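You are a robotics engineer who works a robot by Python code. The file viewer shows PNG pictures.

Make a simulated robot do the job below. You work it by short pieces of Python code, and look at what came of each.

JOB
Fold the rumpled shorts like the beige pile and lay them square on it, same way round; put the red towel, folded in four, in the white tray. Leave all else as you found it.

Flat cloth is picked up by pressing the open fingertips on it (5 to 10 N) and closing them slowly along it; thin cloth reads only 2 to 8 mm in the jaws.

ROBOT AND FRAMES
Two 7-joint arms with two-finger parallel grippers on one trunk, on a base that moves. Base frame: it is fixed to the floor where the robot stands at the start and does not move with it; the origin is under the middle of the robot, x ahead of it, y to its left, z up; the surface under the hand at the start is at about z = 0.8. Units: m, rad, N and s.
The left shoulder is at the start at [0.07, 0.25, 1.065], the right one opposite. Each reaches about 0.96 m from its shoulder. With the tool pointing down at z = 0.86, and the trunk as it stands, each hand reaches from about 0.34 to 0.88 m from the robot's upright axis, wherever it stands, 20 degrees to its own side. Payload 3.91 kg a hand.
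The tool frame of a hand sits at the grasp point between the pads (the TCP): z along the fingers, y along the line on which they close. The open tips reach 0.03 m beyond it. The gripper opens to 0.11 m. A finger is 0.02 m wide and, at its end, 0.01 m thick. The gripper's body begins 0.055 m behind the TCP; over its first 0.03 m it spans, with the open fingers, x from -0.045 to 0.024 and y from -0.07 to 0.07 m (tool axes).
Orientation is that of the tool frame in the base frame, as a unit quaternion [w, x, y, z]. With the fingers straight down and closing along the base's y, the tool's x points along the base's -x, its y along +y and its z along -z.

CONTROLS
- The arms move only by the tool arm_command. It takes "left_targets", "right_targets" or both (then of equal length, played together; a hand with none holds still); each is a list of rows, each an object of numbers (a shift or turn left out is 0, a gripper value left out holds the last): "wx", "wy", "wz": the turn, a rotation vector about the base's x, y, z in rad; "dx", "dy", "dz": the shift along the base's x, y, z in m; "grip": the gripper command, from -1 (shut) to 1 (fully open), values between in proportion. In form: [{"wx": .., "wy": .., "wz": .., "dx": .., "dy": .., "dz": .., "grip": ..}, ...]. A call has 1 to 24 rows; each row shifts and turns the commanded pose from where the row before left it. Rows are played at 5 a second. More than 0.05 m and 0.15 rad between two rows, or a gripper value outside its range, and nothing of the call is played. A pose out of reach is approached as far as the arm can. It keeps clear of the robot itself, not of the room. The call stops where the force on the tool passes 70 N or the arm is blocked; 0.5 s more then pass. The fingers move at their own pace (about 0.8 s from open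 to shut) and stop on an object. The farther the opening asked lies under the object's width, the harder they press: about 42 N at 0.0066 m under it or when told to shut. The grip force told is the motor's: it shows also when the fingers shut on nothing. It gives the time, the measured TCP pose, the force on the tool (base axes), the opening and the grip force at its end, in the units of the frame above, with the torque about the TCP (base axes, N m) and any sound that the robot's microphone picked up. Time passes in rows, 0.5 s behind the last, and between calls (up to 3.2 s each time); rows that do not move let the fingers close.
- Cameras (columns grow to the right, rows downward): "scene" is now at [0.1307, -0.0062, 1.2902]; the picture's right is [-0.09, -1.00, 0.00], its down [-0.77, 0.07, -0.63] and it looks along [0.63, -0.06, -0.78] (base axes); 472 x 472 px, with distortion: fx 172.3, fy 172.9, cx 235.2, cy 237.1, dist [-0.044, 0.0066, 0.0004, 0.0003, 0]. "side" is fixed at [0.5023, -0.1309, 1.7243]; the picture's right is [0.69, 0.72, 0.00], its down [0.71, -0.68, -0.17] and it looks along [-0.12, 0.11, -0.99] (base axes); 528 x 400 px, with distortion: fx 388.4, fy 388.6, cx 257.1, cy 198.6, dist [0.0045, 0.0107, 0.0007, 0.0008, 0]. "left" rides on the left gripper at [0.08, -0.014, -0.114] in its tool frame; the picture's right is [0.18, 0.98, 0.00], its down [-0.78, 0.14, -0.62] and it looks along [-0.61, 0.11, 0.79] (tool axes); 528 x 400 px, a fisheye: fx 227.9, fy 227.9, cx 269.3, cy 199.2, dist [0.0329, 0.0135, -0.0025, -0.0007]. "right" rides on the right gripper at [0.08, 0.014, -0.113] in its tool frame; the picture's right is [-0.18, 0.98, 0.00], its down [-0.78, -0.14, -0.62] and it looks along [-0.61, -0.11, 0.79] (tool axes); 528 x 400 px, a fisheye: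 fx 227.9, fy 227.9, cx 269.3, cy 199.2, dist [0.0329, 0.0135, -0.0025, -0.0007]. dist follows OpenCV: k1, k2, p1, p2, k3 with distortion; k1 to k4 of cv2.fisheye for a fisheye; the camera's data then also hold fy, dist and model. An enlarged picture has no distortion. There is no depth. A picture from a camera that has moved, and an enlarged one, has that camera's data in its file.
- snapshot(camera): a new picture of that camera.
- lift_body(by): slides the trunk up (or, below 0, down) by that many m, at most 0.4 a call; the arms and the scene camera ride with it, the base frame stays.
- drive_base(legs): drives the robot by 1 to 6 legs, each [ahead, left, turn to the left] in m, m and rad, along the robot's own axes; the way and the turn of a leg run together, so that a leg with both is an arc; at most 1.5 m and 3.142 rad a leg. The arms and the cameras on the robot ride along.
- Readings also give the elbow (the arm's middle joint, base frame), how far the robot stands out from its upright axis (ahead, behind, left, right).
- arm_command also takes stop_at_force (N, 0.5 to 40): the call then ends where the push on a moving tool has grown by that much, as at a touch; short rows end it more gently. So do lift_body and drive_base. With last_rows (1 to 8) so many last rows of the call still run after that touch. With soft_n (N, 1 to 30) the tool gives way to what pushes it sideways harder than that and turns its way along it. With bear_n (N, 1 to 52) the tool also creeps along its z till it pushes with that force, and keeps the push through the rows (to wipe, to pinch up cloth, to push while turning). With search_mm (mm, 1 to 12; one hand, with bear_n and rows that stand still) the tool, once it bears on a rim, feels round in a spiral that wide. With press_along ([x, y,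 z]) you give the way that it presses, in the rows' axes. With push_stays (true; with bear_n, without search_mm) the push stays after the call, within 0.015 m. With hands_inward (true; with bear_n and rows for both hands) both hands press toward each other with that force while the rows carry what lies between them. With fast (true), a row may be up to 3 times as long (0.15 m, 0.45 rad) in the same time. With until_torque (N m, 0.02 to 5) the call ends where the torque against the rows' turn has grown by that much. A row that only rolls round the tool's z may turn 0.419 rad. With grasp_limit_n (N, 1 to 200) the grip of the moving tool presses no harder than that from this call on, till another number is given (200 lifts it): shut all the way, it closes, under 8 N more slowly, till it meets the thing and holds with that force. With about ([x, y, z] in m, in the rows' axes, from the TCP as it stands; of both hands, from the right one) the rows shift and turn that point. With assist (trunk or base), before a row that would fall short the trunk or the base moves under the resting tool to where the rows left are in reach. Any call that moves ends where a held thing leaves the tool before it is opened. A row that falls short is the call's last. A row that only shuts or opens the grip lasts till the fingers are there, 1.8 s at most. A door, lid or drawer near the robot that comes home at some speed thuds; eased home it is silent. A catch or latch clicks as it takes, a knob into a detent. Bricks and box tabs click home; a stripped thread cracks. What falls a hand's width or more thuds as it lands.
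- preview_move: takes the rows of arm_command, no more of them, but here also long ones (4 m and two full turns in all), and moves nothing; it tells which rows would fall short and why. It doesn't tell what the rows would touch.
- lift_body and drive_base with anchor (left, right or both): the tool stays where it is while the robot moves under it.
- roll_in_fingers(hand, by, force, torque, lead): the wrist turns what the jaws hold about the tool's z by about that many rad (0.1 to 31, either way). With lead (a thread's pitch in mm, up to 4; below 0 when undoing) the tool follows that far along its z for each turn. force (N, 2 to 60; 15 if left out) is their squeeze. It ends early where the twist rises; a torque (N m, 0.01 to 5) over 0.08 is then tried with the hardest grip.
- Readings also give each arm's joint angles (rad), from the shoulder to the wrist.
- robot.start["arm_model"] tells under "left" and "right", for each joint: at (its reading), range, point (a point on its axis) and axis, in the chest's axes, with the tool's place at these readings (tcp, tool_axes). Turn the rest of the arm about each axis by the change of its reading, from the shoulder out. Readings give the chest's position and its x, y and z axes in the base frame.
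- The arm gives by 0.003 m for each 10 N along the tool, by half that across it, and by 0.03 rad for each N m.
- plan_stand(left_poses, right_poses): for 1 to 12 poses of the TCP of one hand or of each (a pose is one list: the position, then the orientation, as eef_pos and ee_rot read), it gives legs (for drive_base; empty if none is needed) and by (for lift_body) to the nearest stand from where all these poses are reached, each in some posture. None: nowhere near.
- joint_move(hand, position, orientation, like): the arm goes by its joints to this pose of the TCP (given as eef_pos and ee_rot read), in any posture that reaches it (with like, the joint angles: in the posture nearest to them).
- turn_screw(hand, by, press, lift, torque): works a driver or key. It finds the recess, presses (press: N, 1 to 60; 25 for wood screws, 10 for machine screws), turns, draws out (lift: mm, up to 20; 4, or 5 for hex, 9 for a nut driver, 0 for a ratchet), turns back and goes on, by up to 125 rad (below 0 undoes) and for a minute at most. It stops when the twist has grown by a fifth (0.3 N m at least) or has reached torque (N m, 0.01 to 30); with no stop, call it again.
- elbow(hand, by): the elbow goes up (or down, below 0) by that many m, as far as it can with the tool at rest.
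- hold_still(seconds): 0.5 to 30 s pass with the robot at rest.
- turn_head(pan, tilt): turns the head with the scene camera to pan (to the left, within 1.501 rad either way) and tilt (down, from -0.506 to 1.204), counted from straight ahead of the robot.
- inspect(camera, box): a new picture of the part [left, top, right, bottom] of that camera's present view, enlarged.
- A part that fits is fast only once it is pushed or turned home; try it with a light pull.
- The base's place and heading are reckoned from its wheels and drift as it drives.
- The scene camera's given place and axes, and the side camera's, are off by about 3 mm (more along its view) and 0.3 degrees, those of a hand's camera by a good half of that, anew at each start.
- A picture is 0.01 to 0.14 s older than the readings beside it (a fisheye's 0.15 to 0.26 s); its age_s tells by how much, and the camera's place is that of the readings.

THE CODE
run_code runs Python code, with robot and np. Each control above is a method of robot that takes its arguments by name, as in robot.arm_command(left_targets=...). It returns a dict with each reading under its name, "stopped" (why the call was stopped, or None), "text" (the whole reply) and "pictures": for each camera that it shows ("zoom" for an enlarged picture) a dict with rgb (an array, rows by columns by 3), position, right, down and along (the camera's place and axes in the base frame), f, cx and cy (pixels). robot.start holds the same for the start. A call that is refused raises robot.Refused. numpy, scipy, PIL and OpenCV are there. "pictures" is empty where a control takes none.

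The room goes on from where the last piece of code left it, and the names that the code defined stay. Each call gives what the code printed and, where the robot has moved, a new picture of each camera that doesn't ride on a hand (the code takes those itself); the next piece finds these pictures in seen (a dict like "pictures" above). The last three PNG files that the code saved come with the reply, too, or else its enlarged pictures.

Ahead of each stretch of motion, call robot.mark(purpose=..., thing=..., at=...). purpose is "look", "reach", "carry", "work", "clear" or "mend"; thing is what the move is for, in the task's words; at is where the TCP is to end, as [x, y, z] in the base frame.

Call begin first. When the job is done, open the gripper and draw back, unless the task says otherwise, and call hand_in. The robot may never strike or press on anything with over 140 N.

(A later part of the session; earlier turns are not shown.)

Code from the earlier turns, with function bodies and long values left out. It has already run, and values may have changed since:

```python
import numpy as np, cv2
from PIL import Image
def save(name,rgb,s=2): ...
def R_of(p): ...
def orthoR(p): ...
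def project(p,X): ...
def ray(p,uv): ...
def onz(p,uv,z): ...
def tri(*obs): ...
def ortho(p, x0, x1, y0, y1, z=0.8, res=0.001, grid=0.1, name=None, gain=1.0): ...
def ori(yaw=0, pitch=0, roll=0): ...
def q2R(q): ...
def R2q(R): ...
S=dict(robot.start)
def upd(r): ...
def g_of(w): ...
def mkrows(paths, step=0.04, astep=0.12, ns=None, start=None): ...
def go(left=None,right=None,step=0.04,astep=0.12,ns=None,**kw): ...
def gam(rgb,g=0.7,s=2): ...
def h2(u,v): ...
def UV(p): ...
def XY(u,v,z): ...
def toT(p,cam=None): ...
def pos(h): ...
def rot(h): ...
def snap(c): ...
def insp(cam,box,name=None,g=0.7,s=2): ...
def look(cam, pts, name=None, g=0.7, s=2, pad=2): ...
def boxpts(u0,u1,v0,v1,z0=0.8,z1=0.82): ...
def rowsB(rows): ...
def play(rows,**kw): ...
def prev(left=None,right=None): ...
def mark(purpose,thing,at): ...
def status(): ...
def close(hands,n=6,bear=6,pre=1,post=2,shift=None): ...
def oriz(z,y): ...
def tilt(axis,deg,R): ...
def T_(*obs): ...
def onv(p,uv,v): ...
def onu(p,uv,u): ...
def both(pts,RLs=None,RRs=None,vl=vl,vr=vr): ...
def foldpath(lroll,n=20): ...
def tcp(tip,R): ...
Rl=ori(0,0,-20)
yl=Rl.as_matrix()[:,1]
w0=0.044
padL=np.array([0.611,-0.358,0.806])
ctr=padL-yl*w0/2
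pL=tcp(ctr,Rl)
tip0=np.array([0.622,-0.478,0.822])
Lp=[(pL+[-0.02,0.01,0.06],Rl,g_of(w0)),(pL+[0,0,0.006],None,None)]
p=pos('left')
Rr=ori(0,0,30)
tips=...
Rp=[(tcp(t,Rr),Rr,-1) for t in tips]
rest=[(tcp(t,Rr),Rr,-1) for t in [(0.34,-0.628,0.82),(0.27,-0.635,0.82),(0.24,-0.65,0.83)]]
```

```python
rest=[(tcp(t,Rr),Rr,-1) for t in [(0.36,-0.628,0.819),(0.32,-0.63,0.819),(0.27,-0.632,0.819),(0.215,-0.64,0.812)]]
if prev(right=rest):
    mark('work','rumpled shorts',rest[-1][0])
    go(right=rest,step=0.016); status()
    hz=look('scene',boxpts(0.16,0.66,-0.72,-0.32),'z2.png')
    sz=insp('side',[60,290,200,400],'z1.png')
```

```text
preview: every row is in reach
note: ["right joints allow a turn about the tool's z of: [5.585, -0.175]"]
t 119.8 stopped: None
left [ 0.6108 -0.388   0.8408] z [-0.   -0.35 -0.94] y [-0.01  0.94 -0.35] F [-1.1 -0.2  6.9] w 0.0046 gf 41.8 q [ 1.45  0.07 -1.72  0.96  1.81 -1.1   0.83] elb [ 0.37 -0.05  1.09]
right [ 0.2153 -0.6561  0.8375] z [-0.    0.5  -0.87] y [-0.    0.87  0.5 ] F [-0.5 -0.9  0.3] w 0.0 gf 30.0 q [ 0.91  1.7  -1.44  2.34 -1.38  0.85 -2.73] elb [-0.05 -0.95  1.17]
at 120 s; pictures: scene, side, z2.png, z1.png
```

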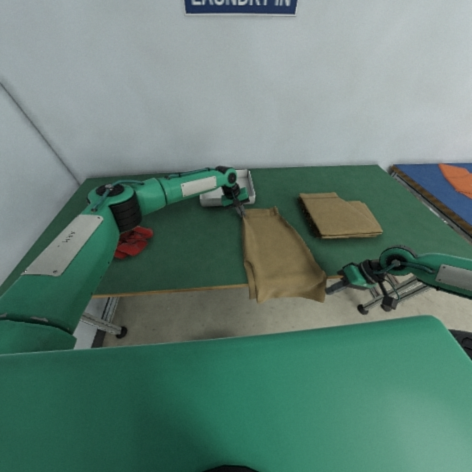

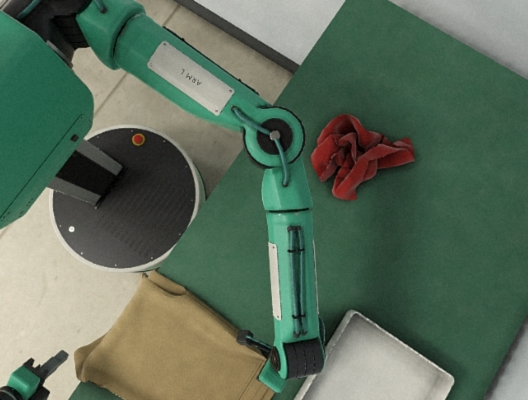

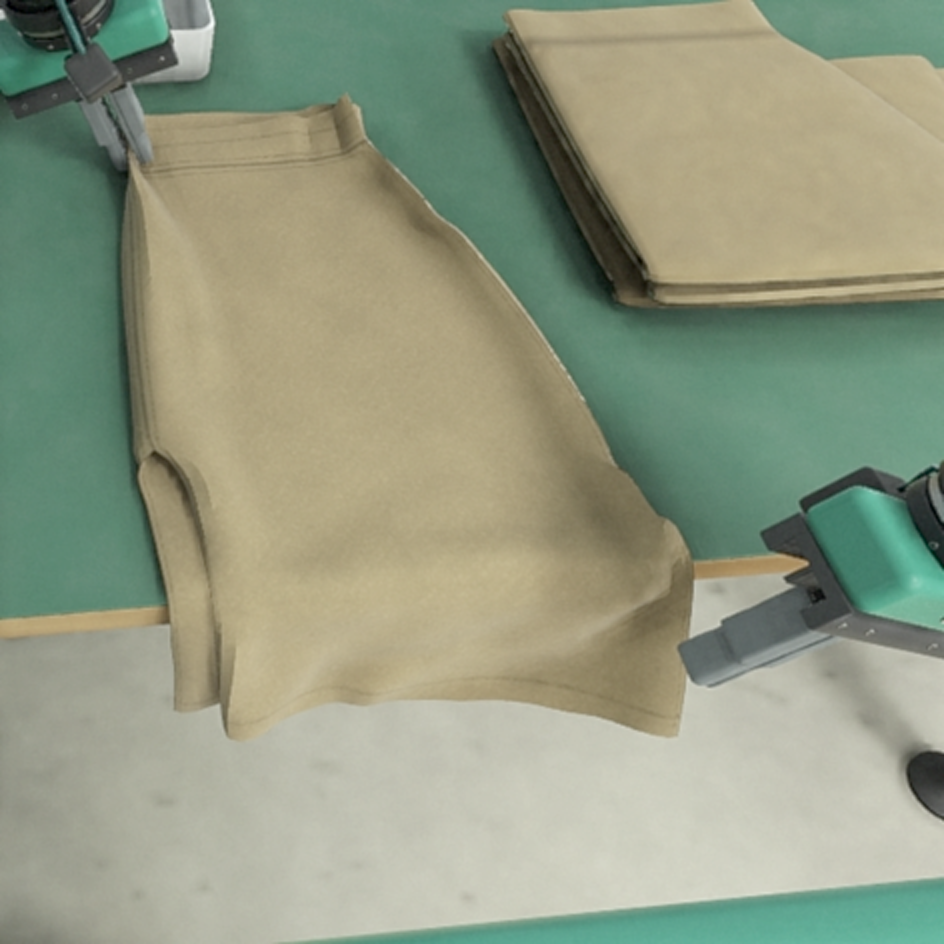

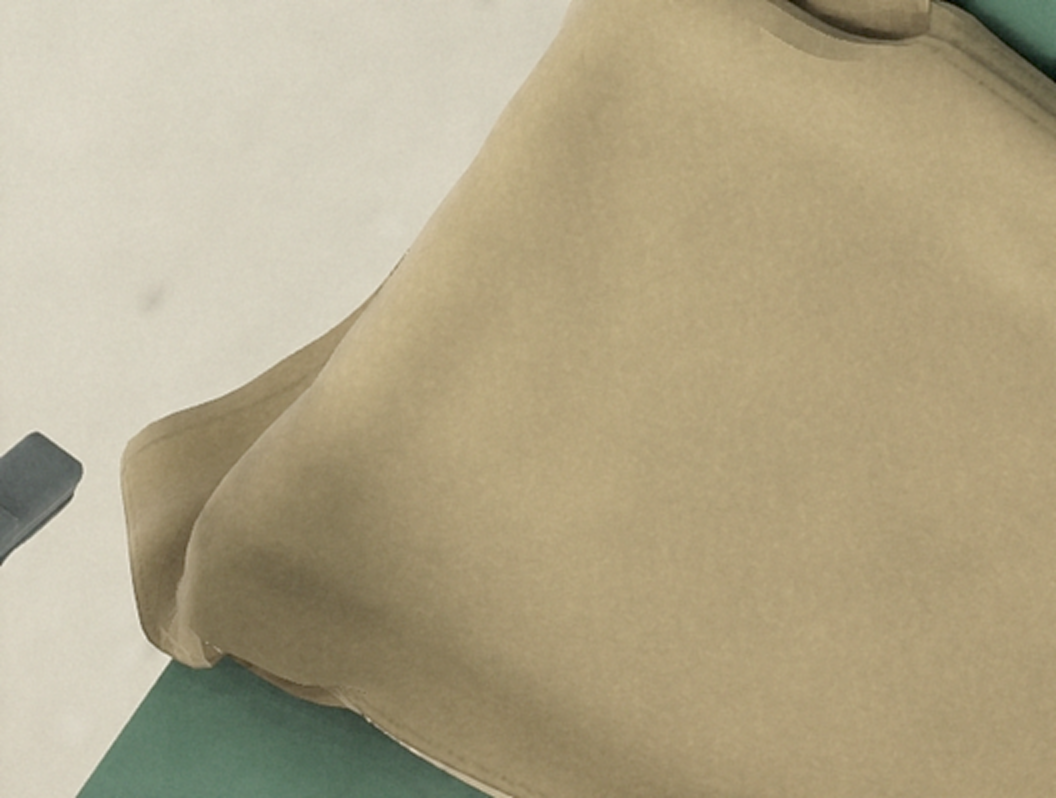

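```python
Rr=ori(0,0,20)
Rp=[([0.25,-0.64,0.90],ori(0,0,26),g_of(0.02)),([0.56,-0.575,0.905],Rr,g_of(0.046)),([0.615,-0.562,0.885],Rr,None)]
if prev(right=Rp):
    mark('reach','rumpled shorts',[0.62,-0.54,0.84])
    go(right=Rp,step=[0.035,0.045,0.03]); status()
    rz=look('right',boxpts(0.56,0.67,-0.60,-0.48,0.8,0.83),'z1.png'); hz=look('scene',boxpts(0.56,0.67,-0.60,-0.48,0.8,0.83),'z2.png')
    ortho(rz,0.54,0.68,-0.62,-0.46,z=0.808,res=0.0002,grid=0.02,name='o1.png')
```

```text
preview: every row is in reach
note: ["right joints allow a turn about the tool's z of: [5.585, -0.349]"]
t 124.8 stopped: None
left [ 0.6109 -0.388   0.841 ] z [-0.   -0.35 -0.94] y [-0.01  0.94 -0.35] F [-0.9 -0.7  5.7] w 0.0044 gf 41.9 q [ 1.45  0.07 -1.72  0.97  1.8  -1.1   0.83] elb [ 0.37 -0.05  1.09]
right [ 0.6149 -0.5616  0.8856] z [-0.    0.34 -0.94] y [0.   0.94 0.34] F [-0.5 -0.6  0.6] w 0.046 gf 0.0 q [ 1.31  0.7  -1.33  1.25 -1.48  1.4  -2.63] elb [ 0.28 -0.8   1.07]
at 125 s; pictures: scene, side, z1.png, z2.png, o1.png
```

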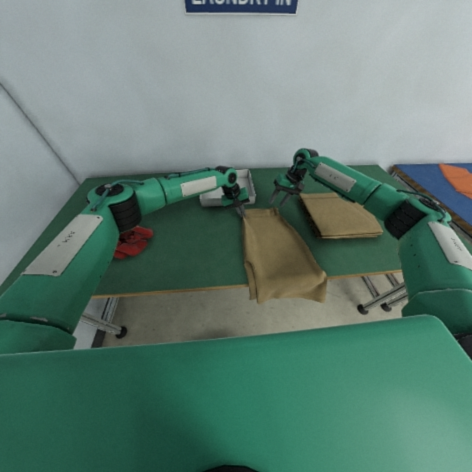

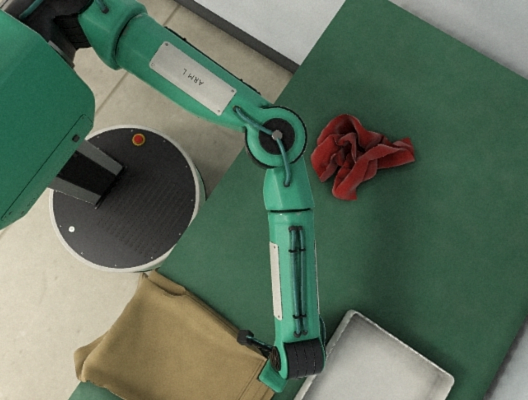

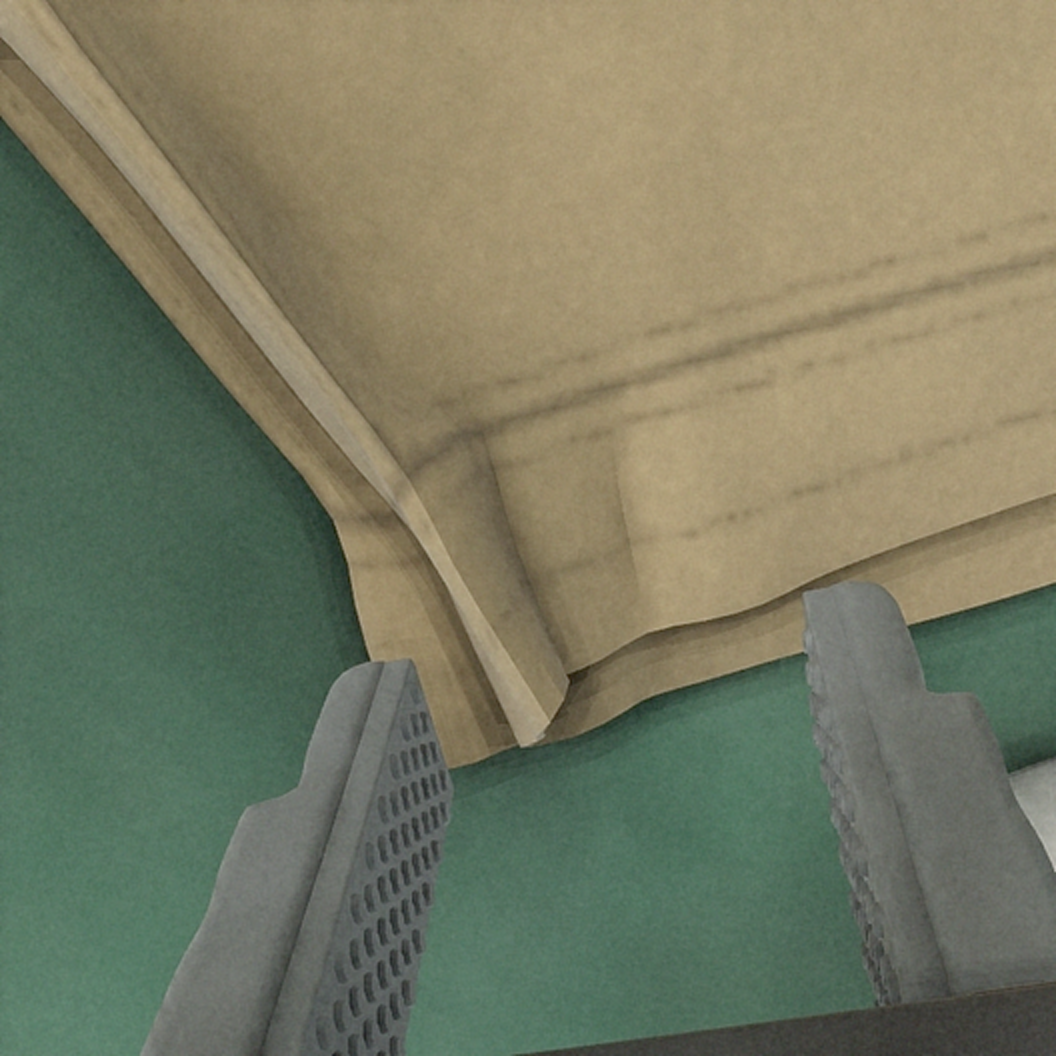

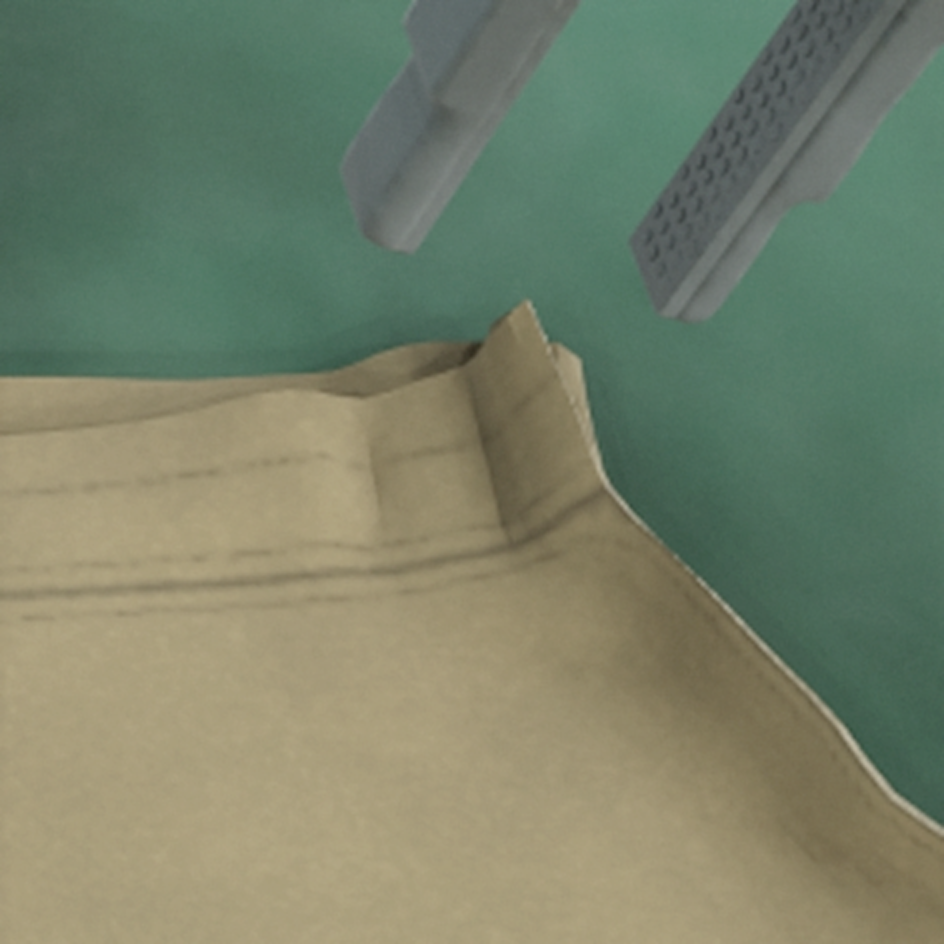

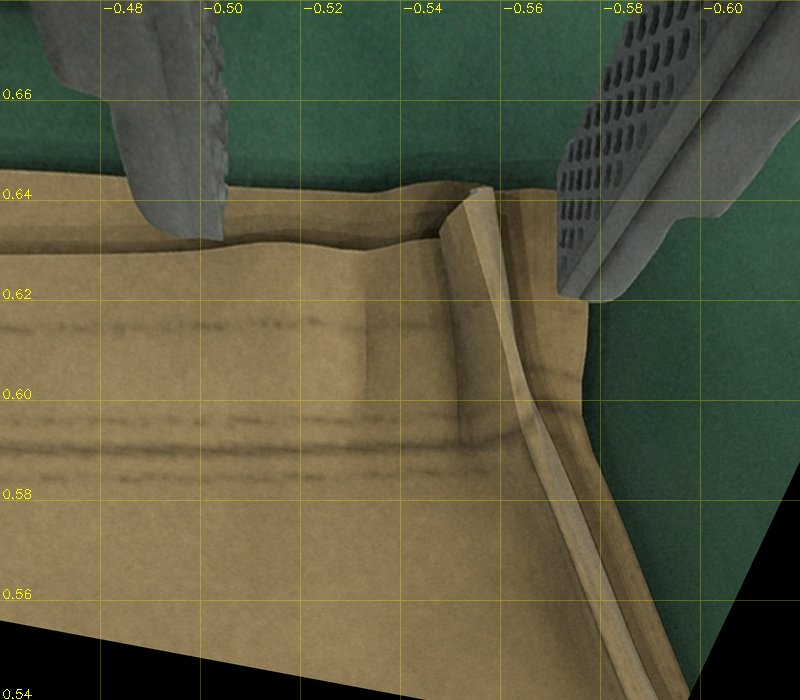

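```python
Rr=ori(0,0,6); w0=0.044
tip=np.array([0.615,-0.561,0.813])
mark('reach','rumpled shorts',[0.615,-0.545,0.835])
go(right=[(tcp(tip+[0,0,0.018],Rr),Rr,g_of(w0)),(tcp(tip,Rr),Rr,None)],step=0.015); status()
close(['right'],n=7,bear=7,pre=4,post=3,shift={'right':[0,0.017,0]}); status()
rz=look('right',boxpts(0.57,0.66,-0.58,-0.50,0.8,0.84),'z1.png'); hz=look('scene',boxpts(0.56,0.67,-0.60,-0.36,0.8,0.85),'z2.png')
```

```text
note: ["right joints allow a turn about the tool's z of: [5.585, -0.349]"]
t 126.1 stopped: None
left [ 0.611  -0.3879  0.8409] z [-0.   -0.35 -0.94] y [-0.01  0.94 -0.35] F [-1.  -0.6  6.5] w 0.0046 gf 42.3 q [ 1.45  0.07 -1.72  0.97  1.8  -1.1   0.83] elb [ 0.37 -0.05  1.09]
right [ 0.6149 -0.564   0.8418] z [ 0.01  0.1  -0.99] y [-0.    0.99  0.1 ] F [-0.5 -1.3  0.4] w 0.0436 gf 0.1 q [ 1.33  0.64 -1.45  1.25 -1.66  1.42 -2.54] elb [ 0.3  -0.78  1.07]
note: ["right joints allow a turn about the tool's z of: [5.585, -0.349]"]
t 129.0 stopped: None
left [ 0.6108 -0.388   0.8409] z [-0.   -0.35 -0.94] y [-0.01  0.94 -0.35] F [-0.8 -0.3  6.3] w 0.0044 gf 42.4 q [ 1.45  0.07 -1.72  0.97  1.8  -1.1   0.83] elb [ 0.37 -0.05  1.09]
right [ 0.6156 -0.5458  0.8318] z [ 0.01  0.1  -0.99] y [-0.    0.99  0.1 ] F [-1.  -3.5  6.7] w 0.007 gf 8.7 q [ 1.32  0.61 -1.46  1.24 -1.68  1.41 -2.52] elb [ 0.3  -0.77  1.06]
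at 129 s; pictures: scene, side, z1.png, z2.png
```

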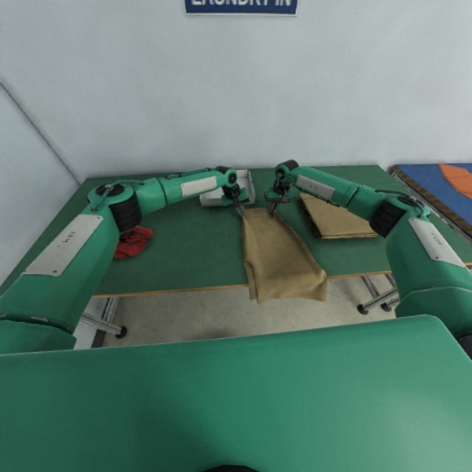

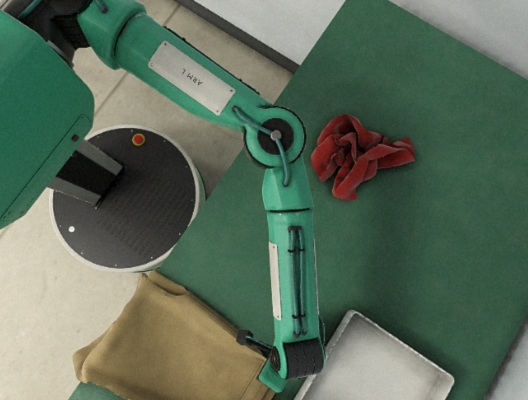

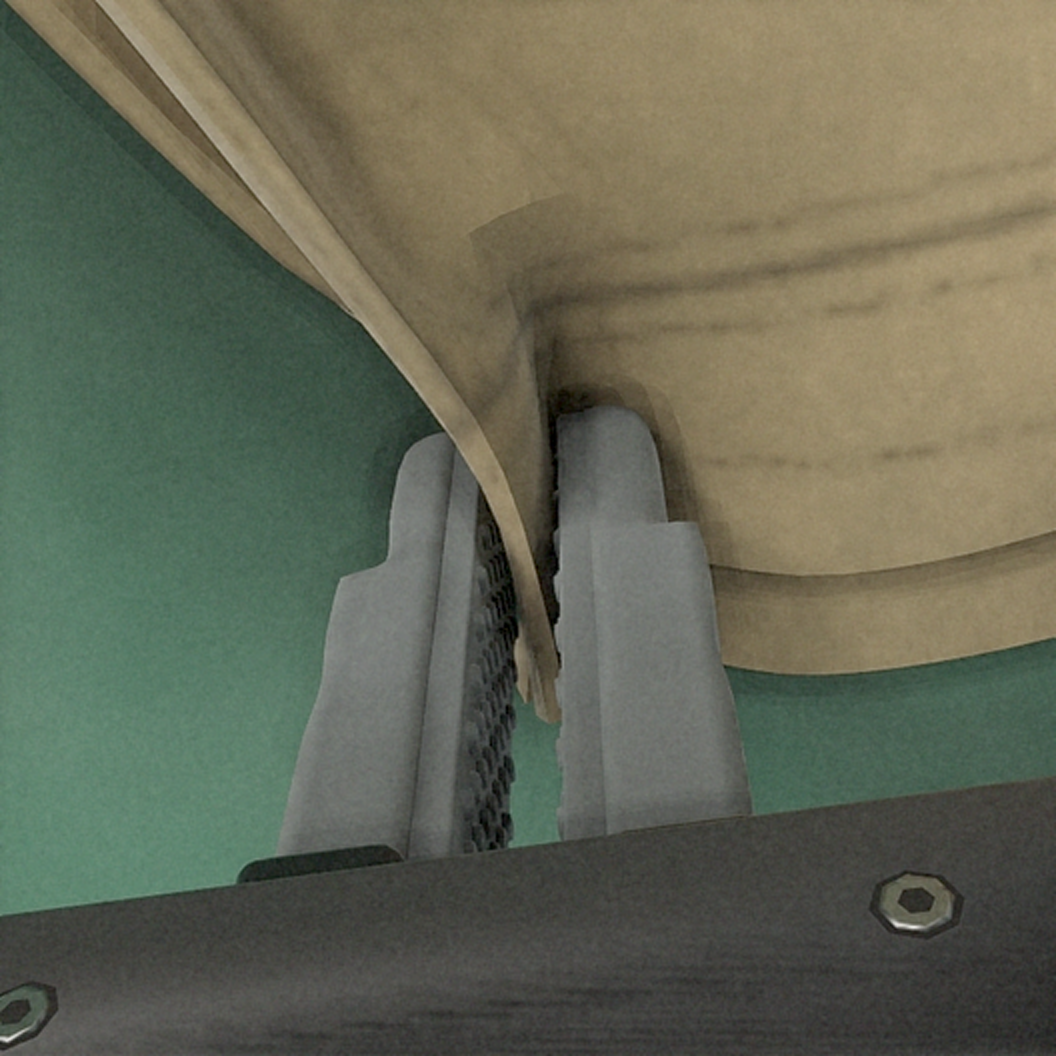

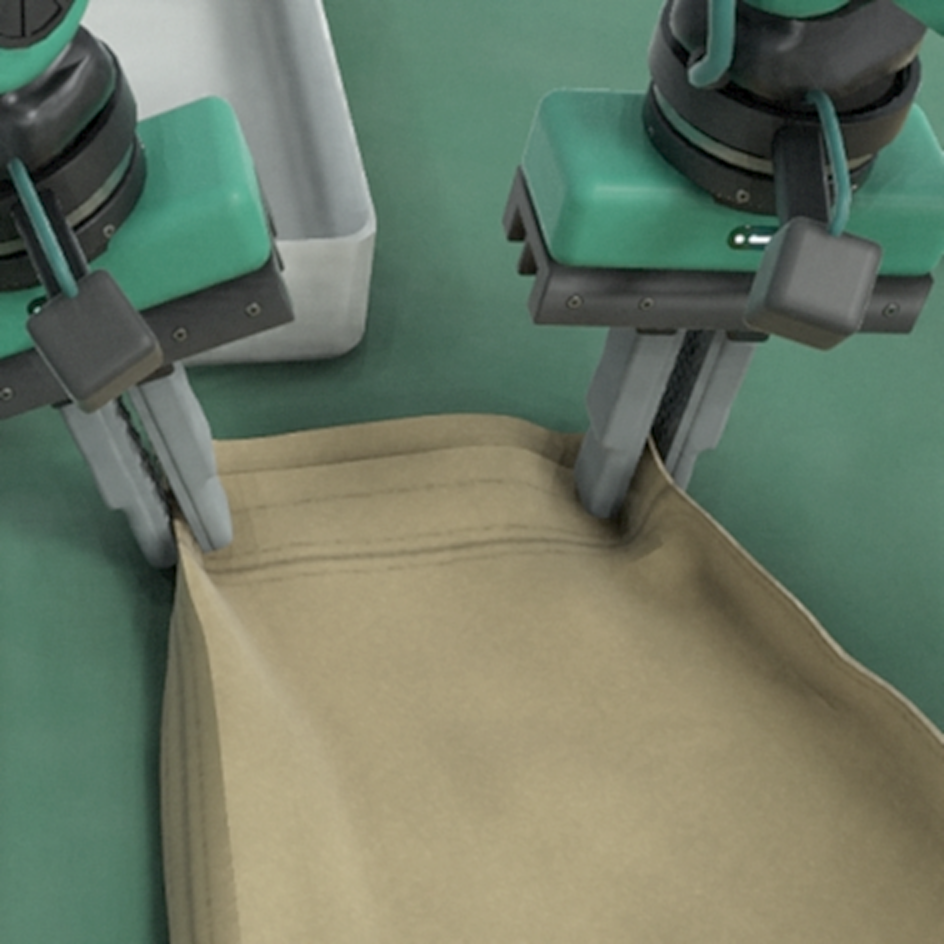

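```python
def tip(h): return pos(h)+0.03*rot(h).as_matrix()[:,2]
print(tip('left'),tip('right'))
DV=0.147
def pair(u,z,vm,pit,rl=-20,rr=14,yr=0):
    Rl=ori(0,pit,rl);Rr=ori(yr,pit,rr)
    return (tcp([u,vm+DV/2,z],Rl),Rl,None),(tcp([u,vm-DV/2,z],Rr),Rr,None)
def pairs(L):
    P_=[pair(*a) for a in L]; return dict(left=[p[0] for p in P_],right=[p[1] for p in P_])
vm=-0.471
a=pairs([(0.612,0.835,vm,3,-20,8),(0.60,0.90,vm,15,-20,12),(0.55,1.05,vm,35),(0.49,1.24,vm,55)])
ok=prev(**a)
```

```text
[ 0.61072505 -0.39852262  0.81279956] [ 0.61577447 -0.54265182  0.80196238]
preview: every row is in reach
at 129 s; pictures: scene, side
```

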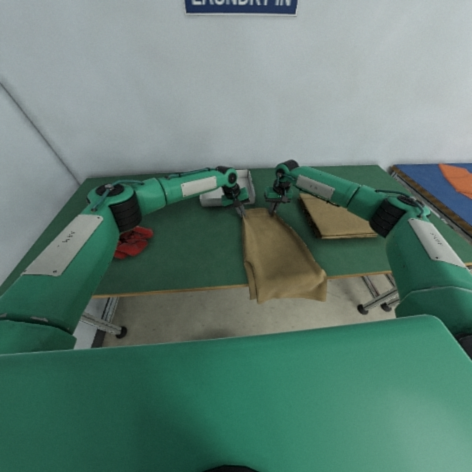

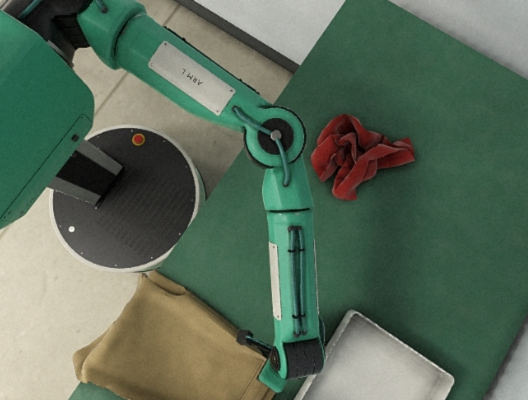

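```python
mark('carry','rumpled shorts',[0.673,-0.863,0.89])
go(left=a['left'][:2],right=a['right'][:2],step=[0.012,0.022]); status()
rz=look('right',boxpts(0.54,0.64,-0.60,-0.49,0.86,0.92),'z1.png'); hz=look('scene',boxpts(0.3,0.67,-0.68,-0.33,0.8,0.92),'z2.png')
```

```text
note: ["left joints allow a turn about the tool's z of: [4.014, -1.92]", "right joints allow a turn about the tool's z of: [5.411, -0.524]"]
t 130.9 stopped: None
left [ 0.5932 -0.3864  0.9237] z [ 0.25 -0.34 -0.91] y [ 0.09  0.94 -0.33] F [-0.3 -1.1 -0.4] w 0.0044 gf 41.3 q [ 1.64  0.18 -1.79  1.33  1.58 -0.96  1.12] elb [ 0.37 -0.    1.16]
right [ 0.5918 -0.5499  0.9259] z [ 0.25  0.21 -0.95] y [-0.05  0.98  0.2 ] F [-0.9 -0.5 -0.2] w 0.0064 gf 6.1 q [ 1.37  0.81 -1.37  1.58 -1.73  1.3  -2.4 ] elb [ 0.26 -0.83  1.09]
at 132 s; pictures: scene, side, z1.png, z2.png
```

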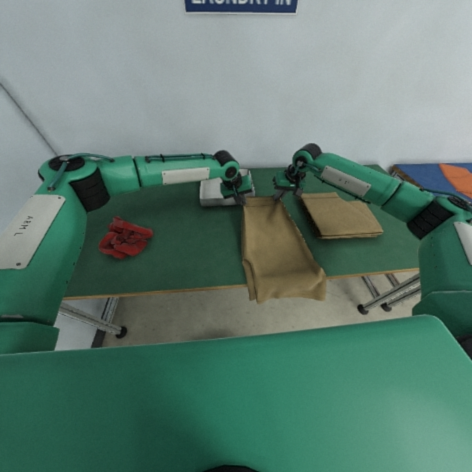

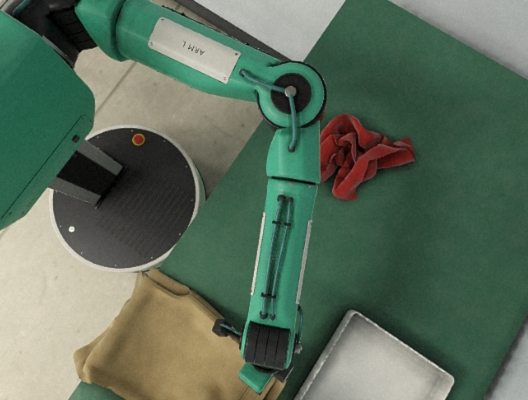

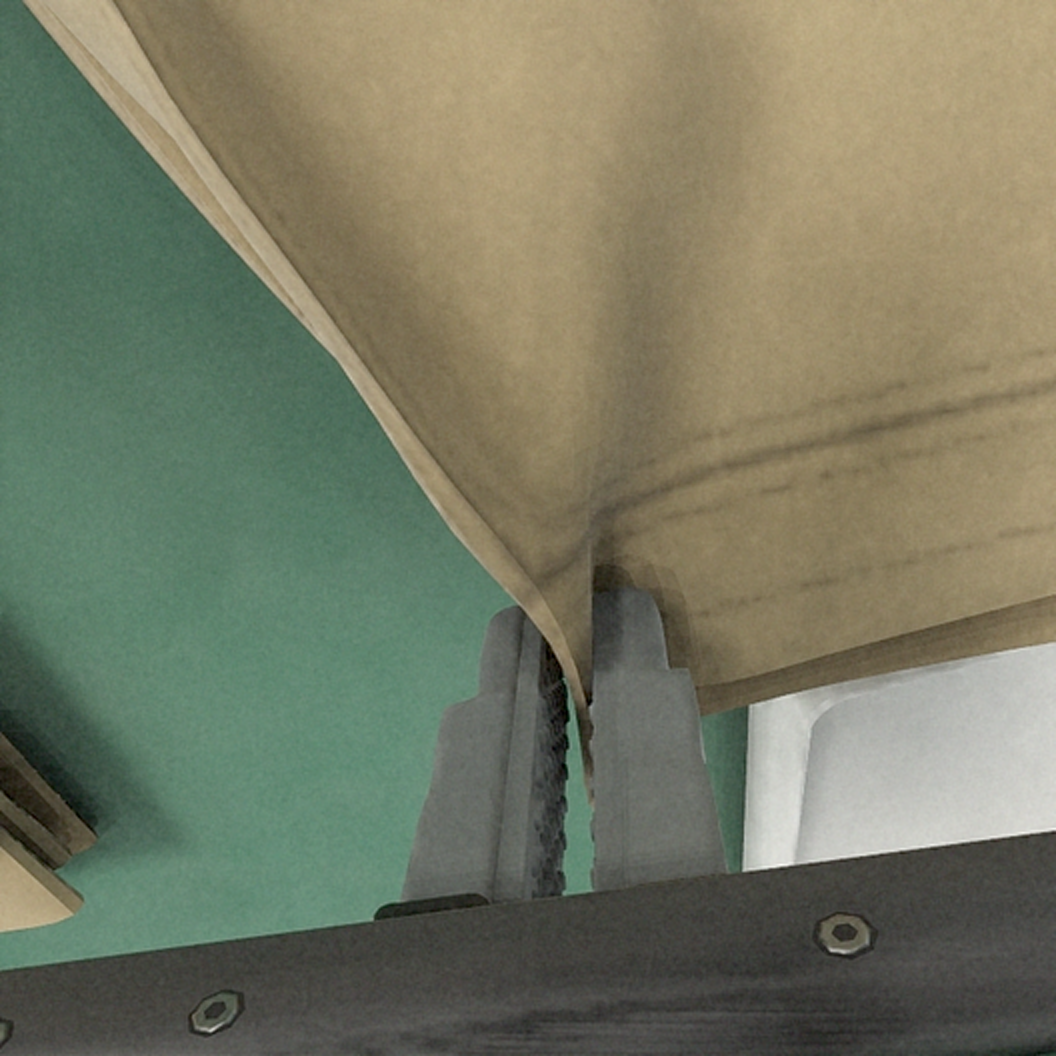

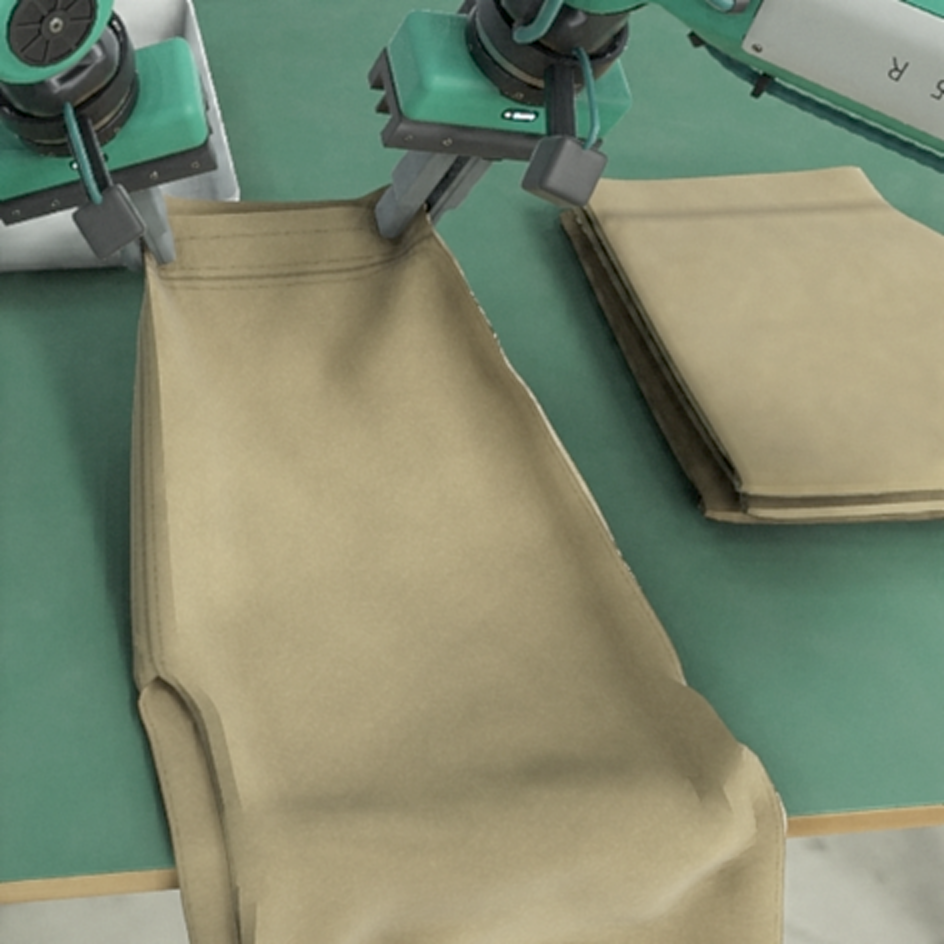

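```python
go(left=a['left'][2:],right=a['right'][2:],step=0.028); status()
if not S['stopped']:
    upd(robot.lift_body(by=0.125)); status()
    hz=look('scene',boxpts(0.42,0.56,-0.72,-0.30,0.8,1.40),'z2.png')
    Image.fromarray(np.vstack([gam(snap('left')['rgb'],0.8,1.5),gam(snap('right')['rgb'],0.8,1.5)])).save('z3.png')
```

```text
note: ["left joints allow a turn about the tool's z of: [4.712, -2.269]", "right joints allow a turn about the tool's z of: [5.411, -0.873]"]
t 135.0 stopped: None
left [ 0.4684 -0.3877  1.2564] z [ 0.77 -0.34 -0.54] y [ 0.28  0.94 -0.19] F [-0.2 -1.2 -0.8] w 0.0044 gf 41.9 q [ 2.22  0.3  -1.66  1.88  1.21 -1.14  1.61] elb [0.28 0.05 1.38]
right [ 0.467  -0.5527  1.255 ] z [ 0.79  0.24 -0.56] y [-0.2   0.97  0.14] F [-0.3  0.4 -0.9] w 0.0062 gf 5.8 q [ 1.74  1.07 -1.09  2.14 -1.86  1.36 -2.17] elb [ 0.18 -0.9   1.19]
t 137.1 stopped: None
left [ 0.4685 -0.3881  1.3802] z [ 0.77 -0.34 -0.54] y [ 0.28  0.94 -0.19] F [-0.1 -0.6 -0.4] w 0.0044 gf 42.0 q [ 2.22  0.3  -1.67  1.88  1.21 -1.14  1.61] elb [0.28 0.05 1.5 ]
right [ 0.4673 -0.5525  1.3794] z [ 0.79  0.24 -0.56] y [-0.2   0.97  0.14] F [-1.1  0.  -1.1] w 0.0062 gf 5.5 q [ 1.74  1.07 -1.09  2.14 -1.86  1.36 -2.17] elb [ 0.18 -0.9   1.31]
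at 138 s; pictures: scene, side, z2.png, z3.png
```

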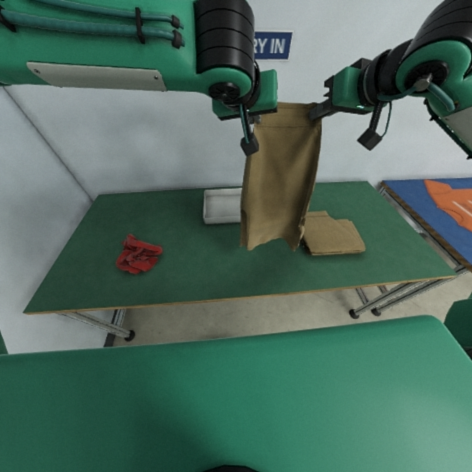

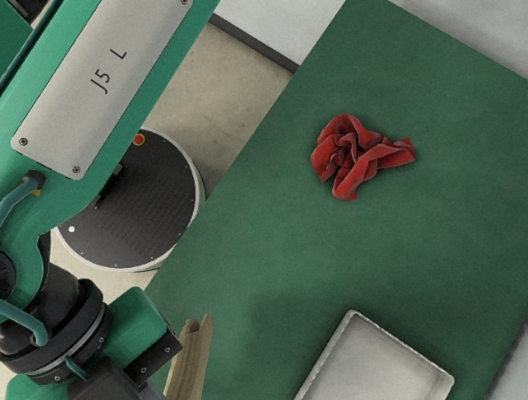

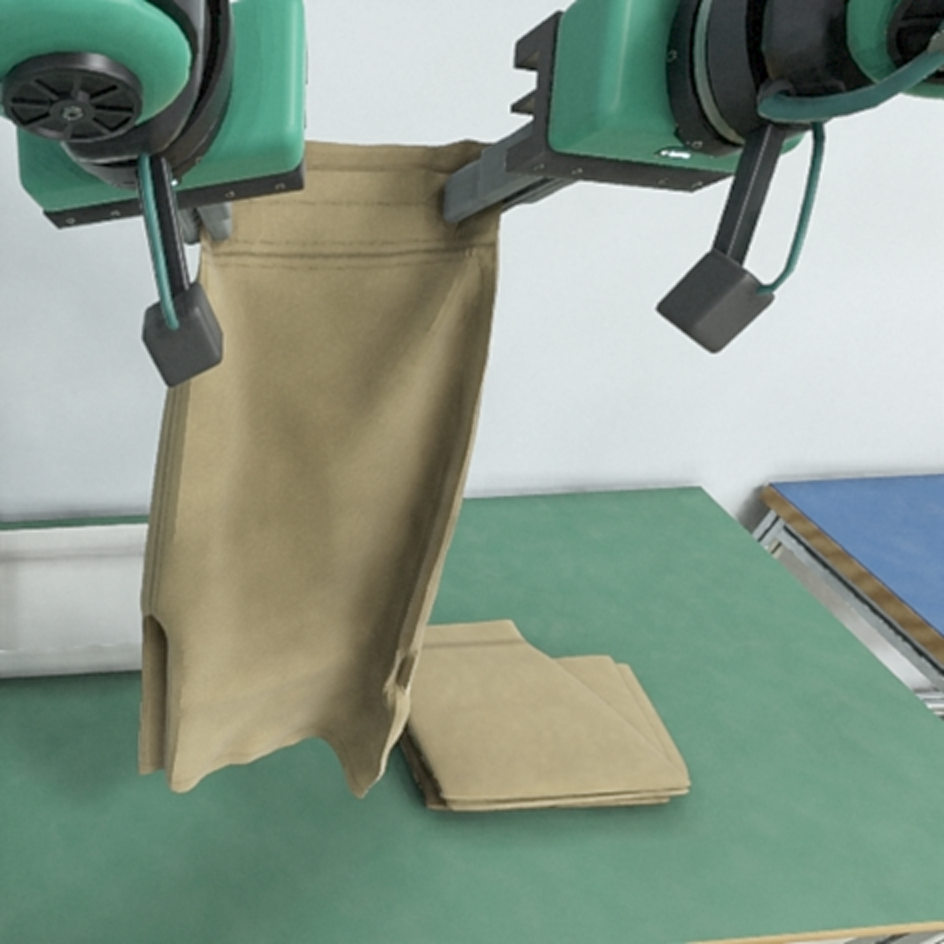

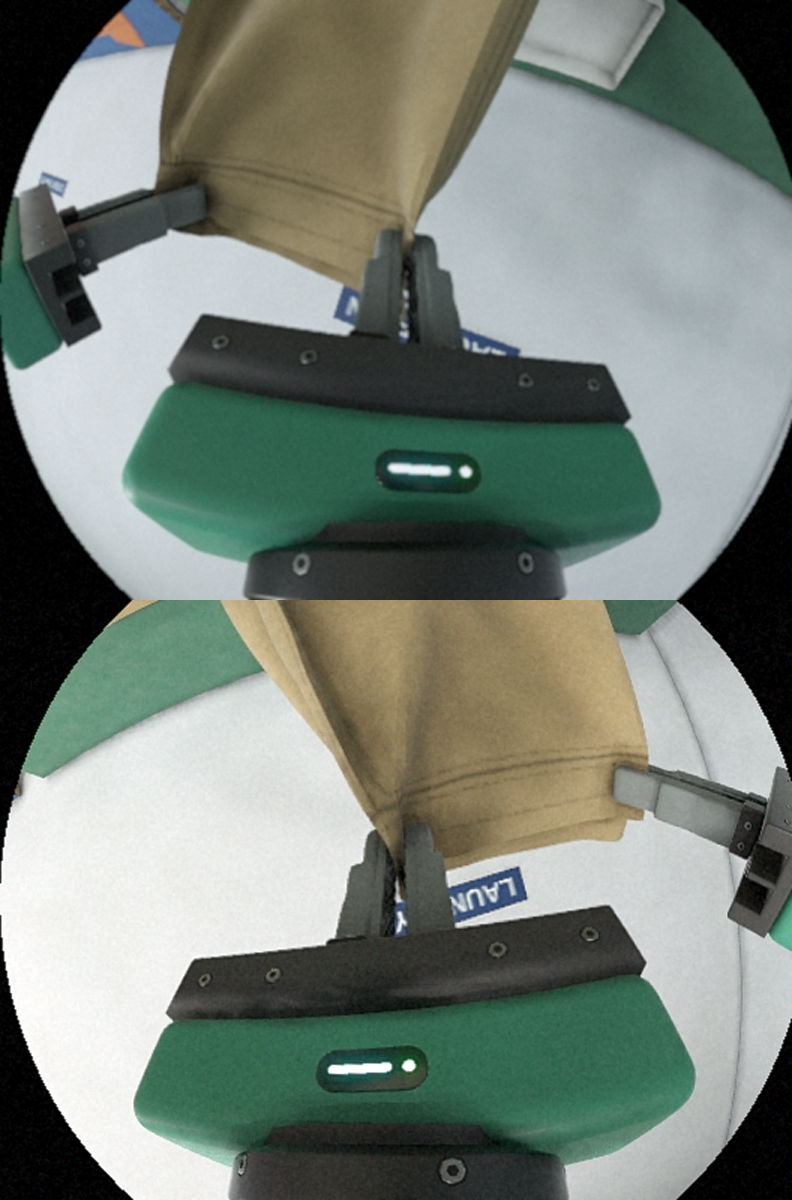

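```python
mark('carry','rumpled shorts',[0.673,-0.863,0.89])
upd(robot.drive_base(legs=[[0.014,-0.394,0.003]])); status(); print(S['robot x, y, heading'], UV(np.array(S['robot x, y, heading'])))
hz=look('scene',boxpts(0.42,0.72,-1.12,-0.64,0.8,1.0),'z2.png')
ortho(hz,0.38,0.78,-1.08,-0.62,z=0.842,res=0.0005,grid=0.05,name='o1.png',gain=1.3)
```

```text
t 140.7 stopped: None
left [ 0.4815 -0.7831  1.3808] z [ 0.77 -0.33 -0.54] y [ 0.27  0.94 -0.19] F [-0.2 -1.2 -0.5] w 0.0044 gf 42.5 q [ 2.22  0.3  -1.66  1.88  1.21 -1.14  1.61] elb [ 0.29 -0.35  1.5 ]
right [ 0.4821 -0.9481  1.38  ] z [ 0.79  0.25 -0.55] y [-0.21  0.97  0.14] F [-0.6 -0.1 -0.9] w 0.0062 gf 6.0 q [ 1.74  1.07 -1.09  2.14 -1.86  1.36 -2.17] elb [ 0.19 -1.29  1.31]
[0.0678, -0.7023, 0.222] [-0.08336755 -0.70062257  0.222     ]
at 141 s; pictures: scene, side, z2.png, o1.png
```

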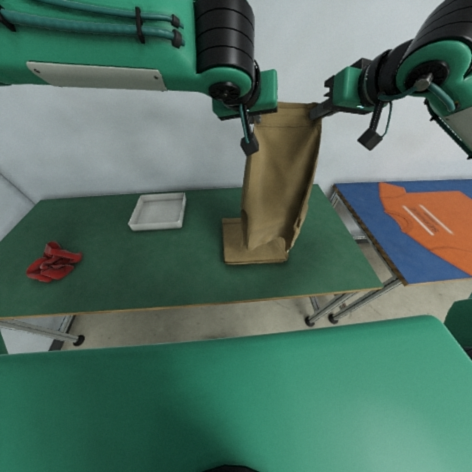

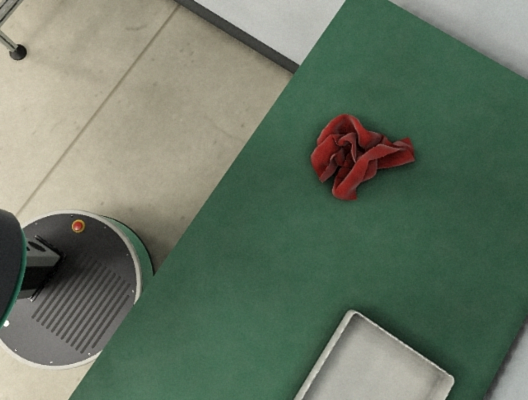

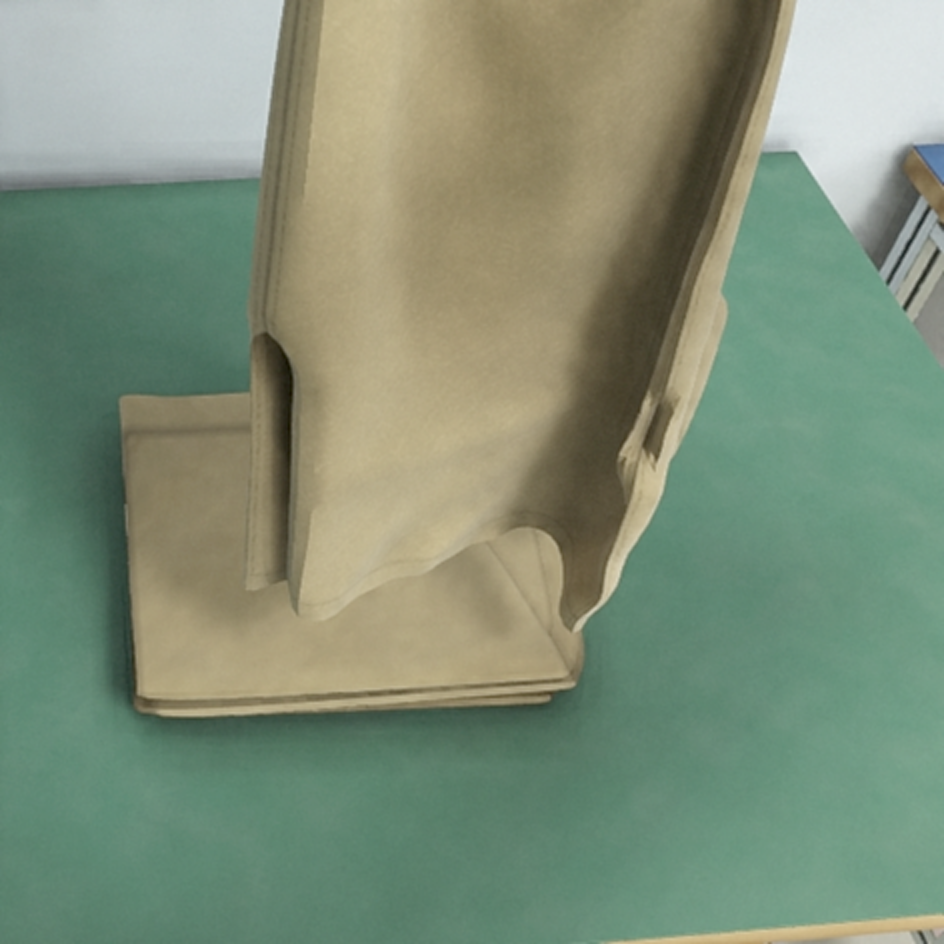

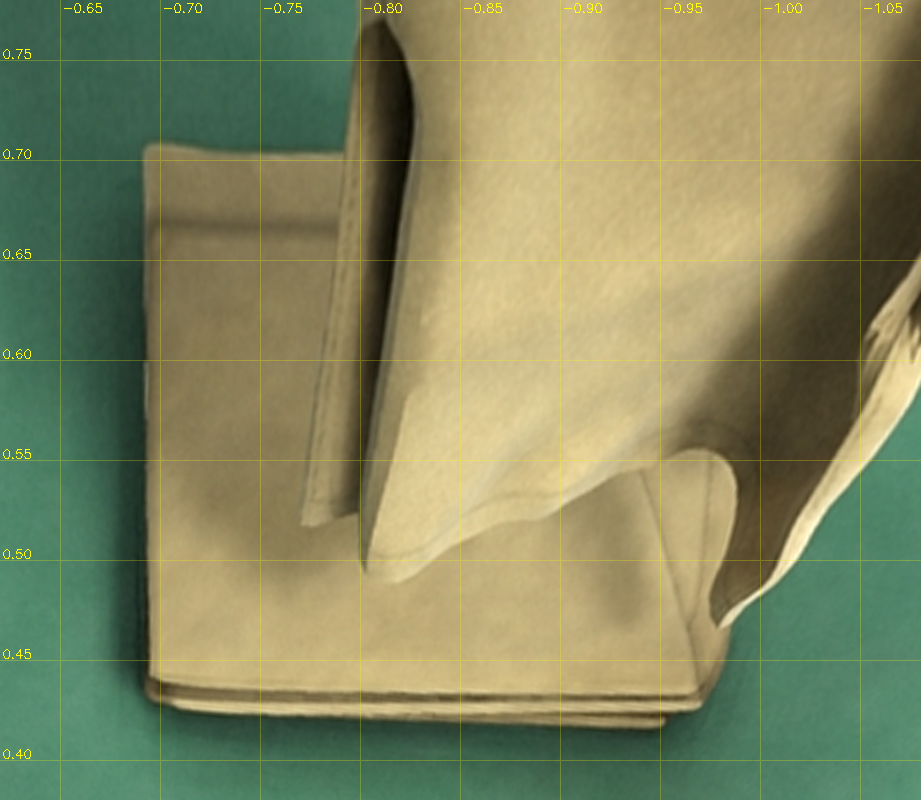

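```python
A1=[(0.75,1.36,-0.905,58,-20,22),(0.785,1.335,-0.91,60,-20,25),(0.785,1.275,-0.908,60,-20,25),(0.735,1.215,-0.845,56,-20,25),(0.68,1.18,-0.795,52,-20,25)]
A2=[(0.60,1.165,-0.785,46,-20,25),(0.44,1.15,-0.79,30,-20,22)]
A3=[(0.37,1.145,-0.79,28,-22,22),(0.36,1.09,-0.79,26,-22,22),(0.45,1.085,-0.79,22,-25,25),(0.60,1.0,-0.79,12,-30,30),(0.675,0.87,-0.79,5,-40,35)]
prev(**pairs(A1+A2+A3))
```

```text
preview: every row is in reach
at 144 s; pictures: scene, side
```

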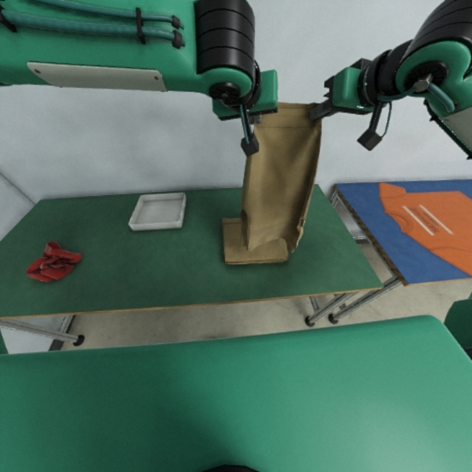

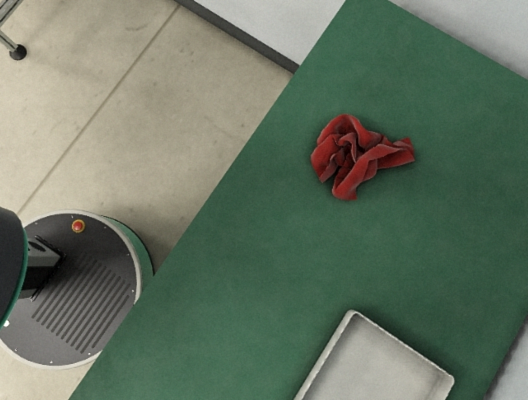

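```python
mark('carry','rumpled shorts',[0.673,-0.863,0.89])
go(**pairs(A1[:3]),step=[0.028,0.012,0.012]); status()
hz=look('scene',boxpts(0.42,0.85,-1.10,-0.66,0.8,0.95),'z2.png')
```

```text
note: ["left joints allow a turn about the tool's z of: [4.189, -2.618]", "right joints allow a turn about the tool's z of: [6.283, 0.0]"]
t 148.9 stopped: None
left [ 0.7601 -0.8237  1.2888] z [ 0.81 -0.34 -0.47] y [ 0.3   0.94 -0.17] F [-0.   0.4 -0.4] w 0.0044 gf 42.1 q [ 1.86  0.   -1.78  0.99  1.13 -0.71  1.12] elb [ 0.37 -0.47  1.38]
right [ 0.7604 -0.9922  1.2895] z [ 0.78  0.42 -0.46] y [-0.36  0.91  0.21] F [-1.1 -1.1 -1.4] w 0.0062 gf 5.4 q [ 1.48  0.77 -1.1   1.3  -1.75  0.83 -2.91] elb [ 0.29 -1.22  1.25]
at 149 s; pictures: scene, side, z2.png
```

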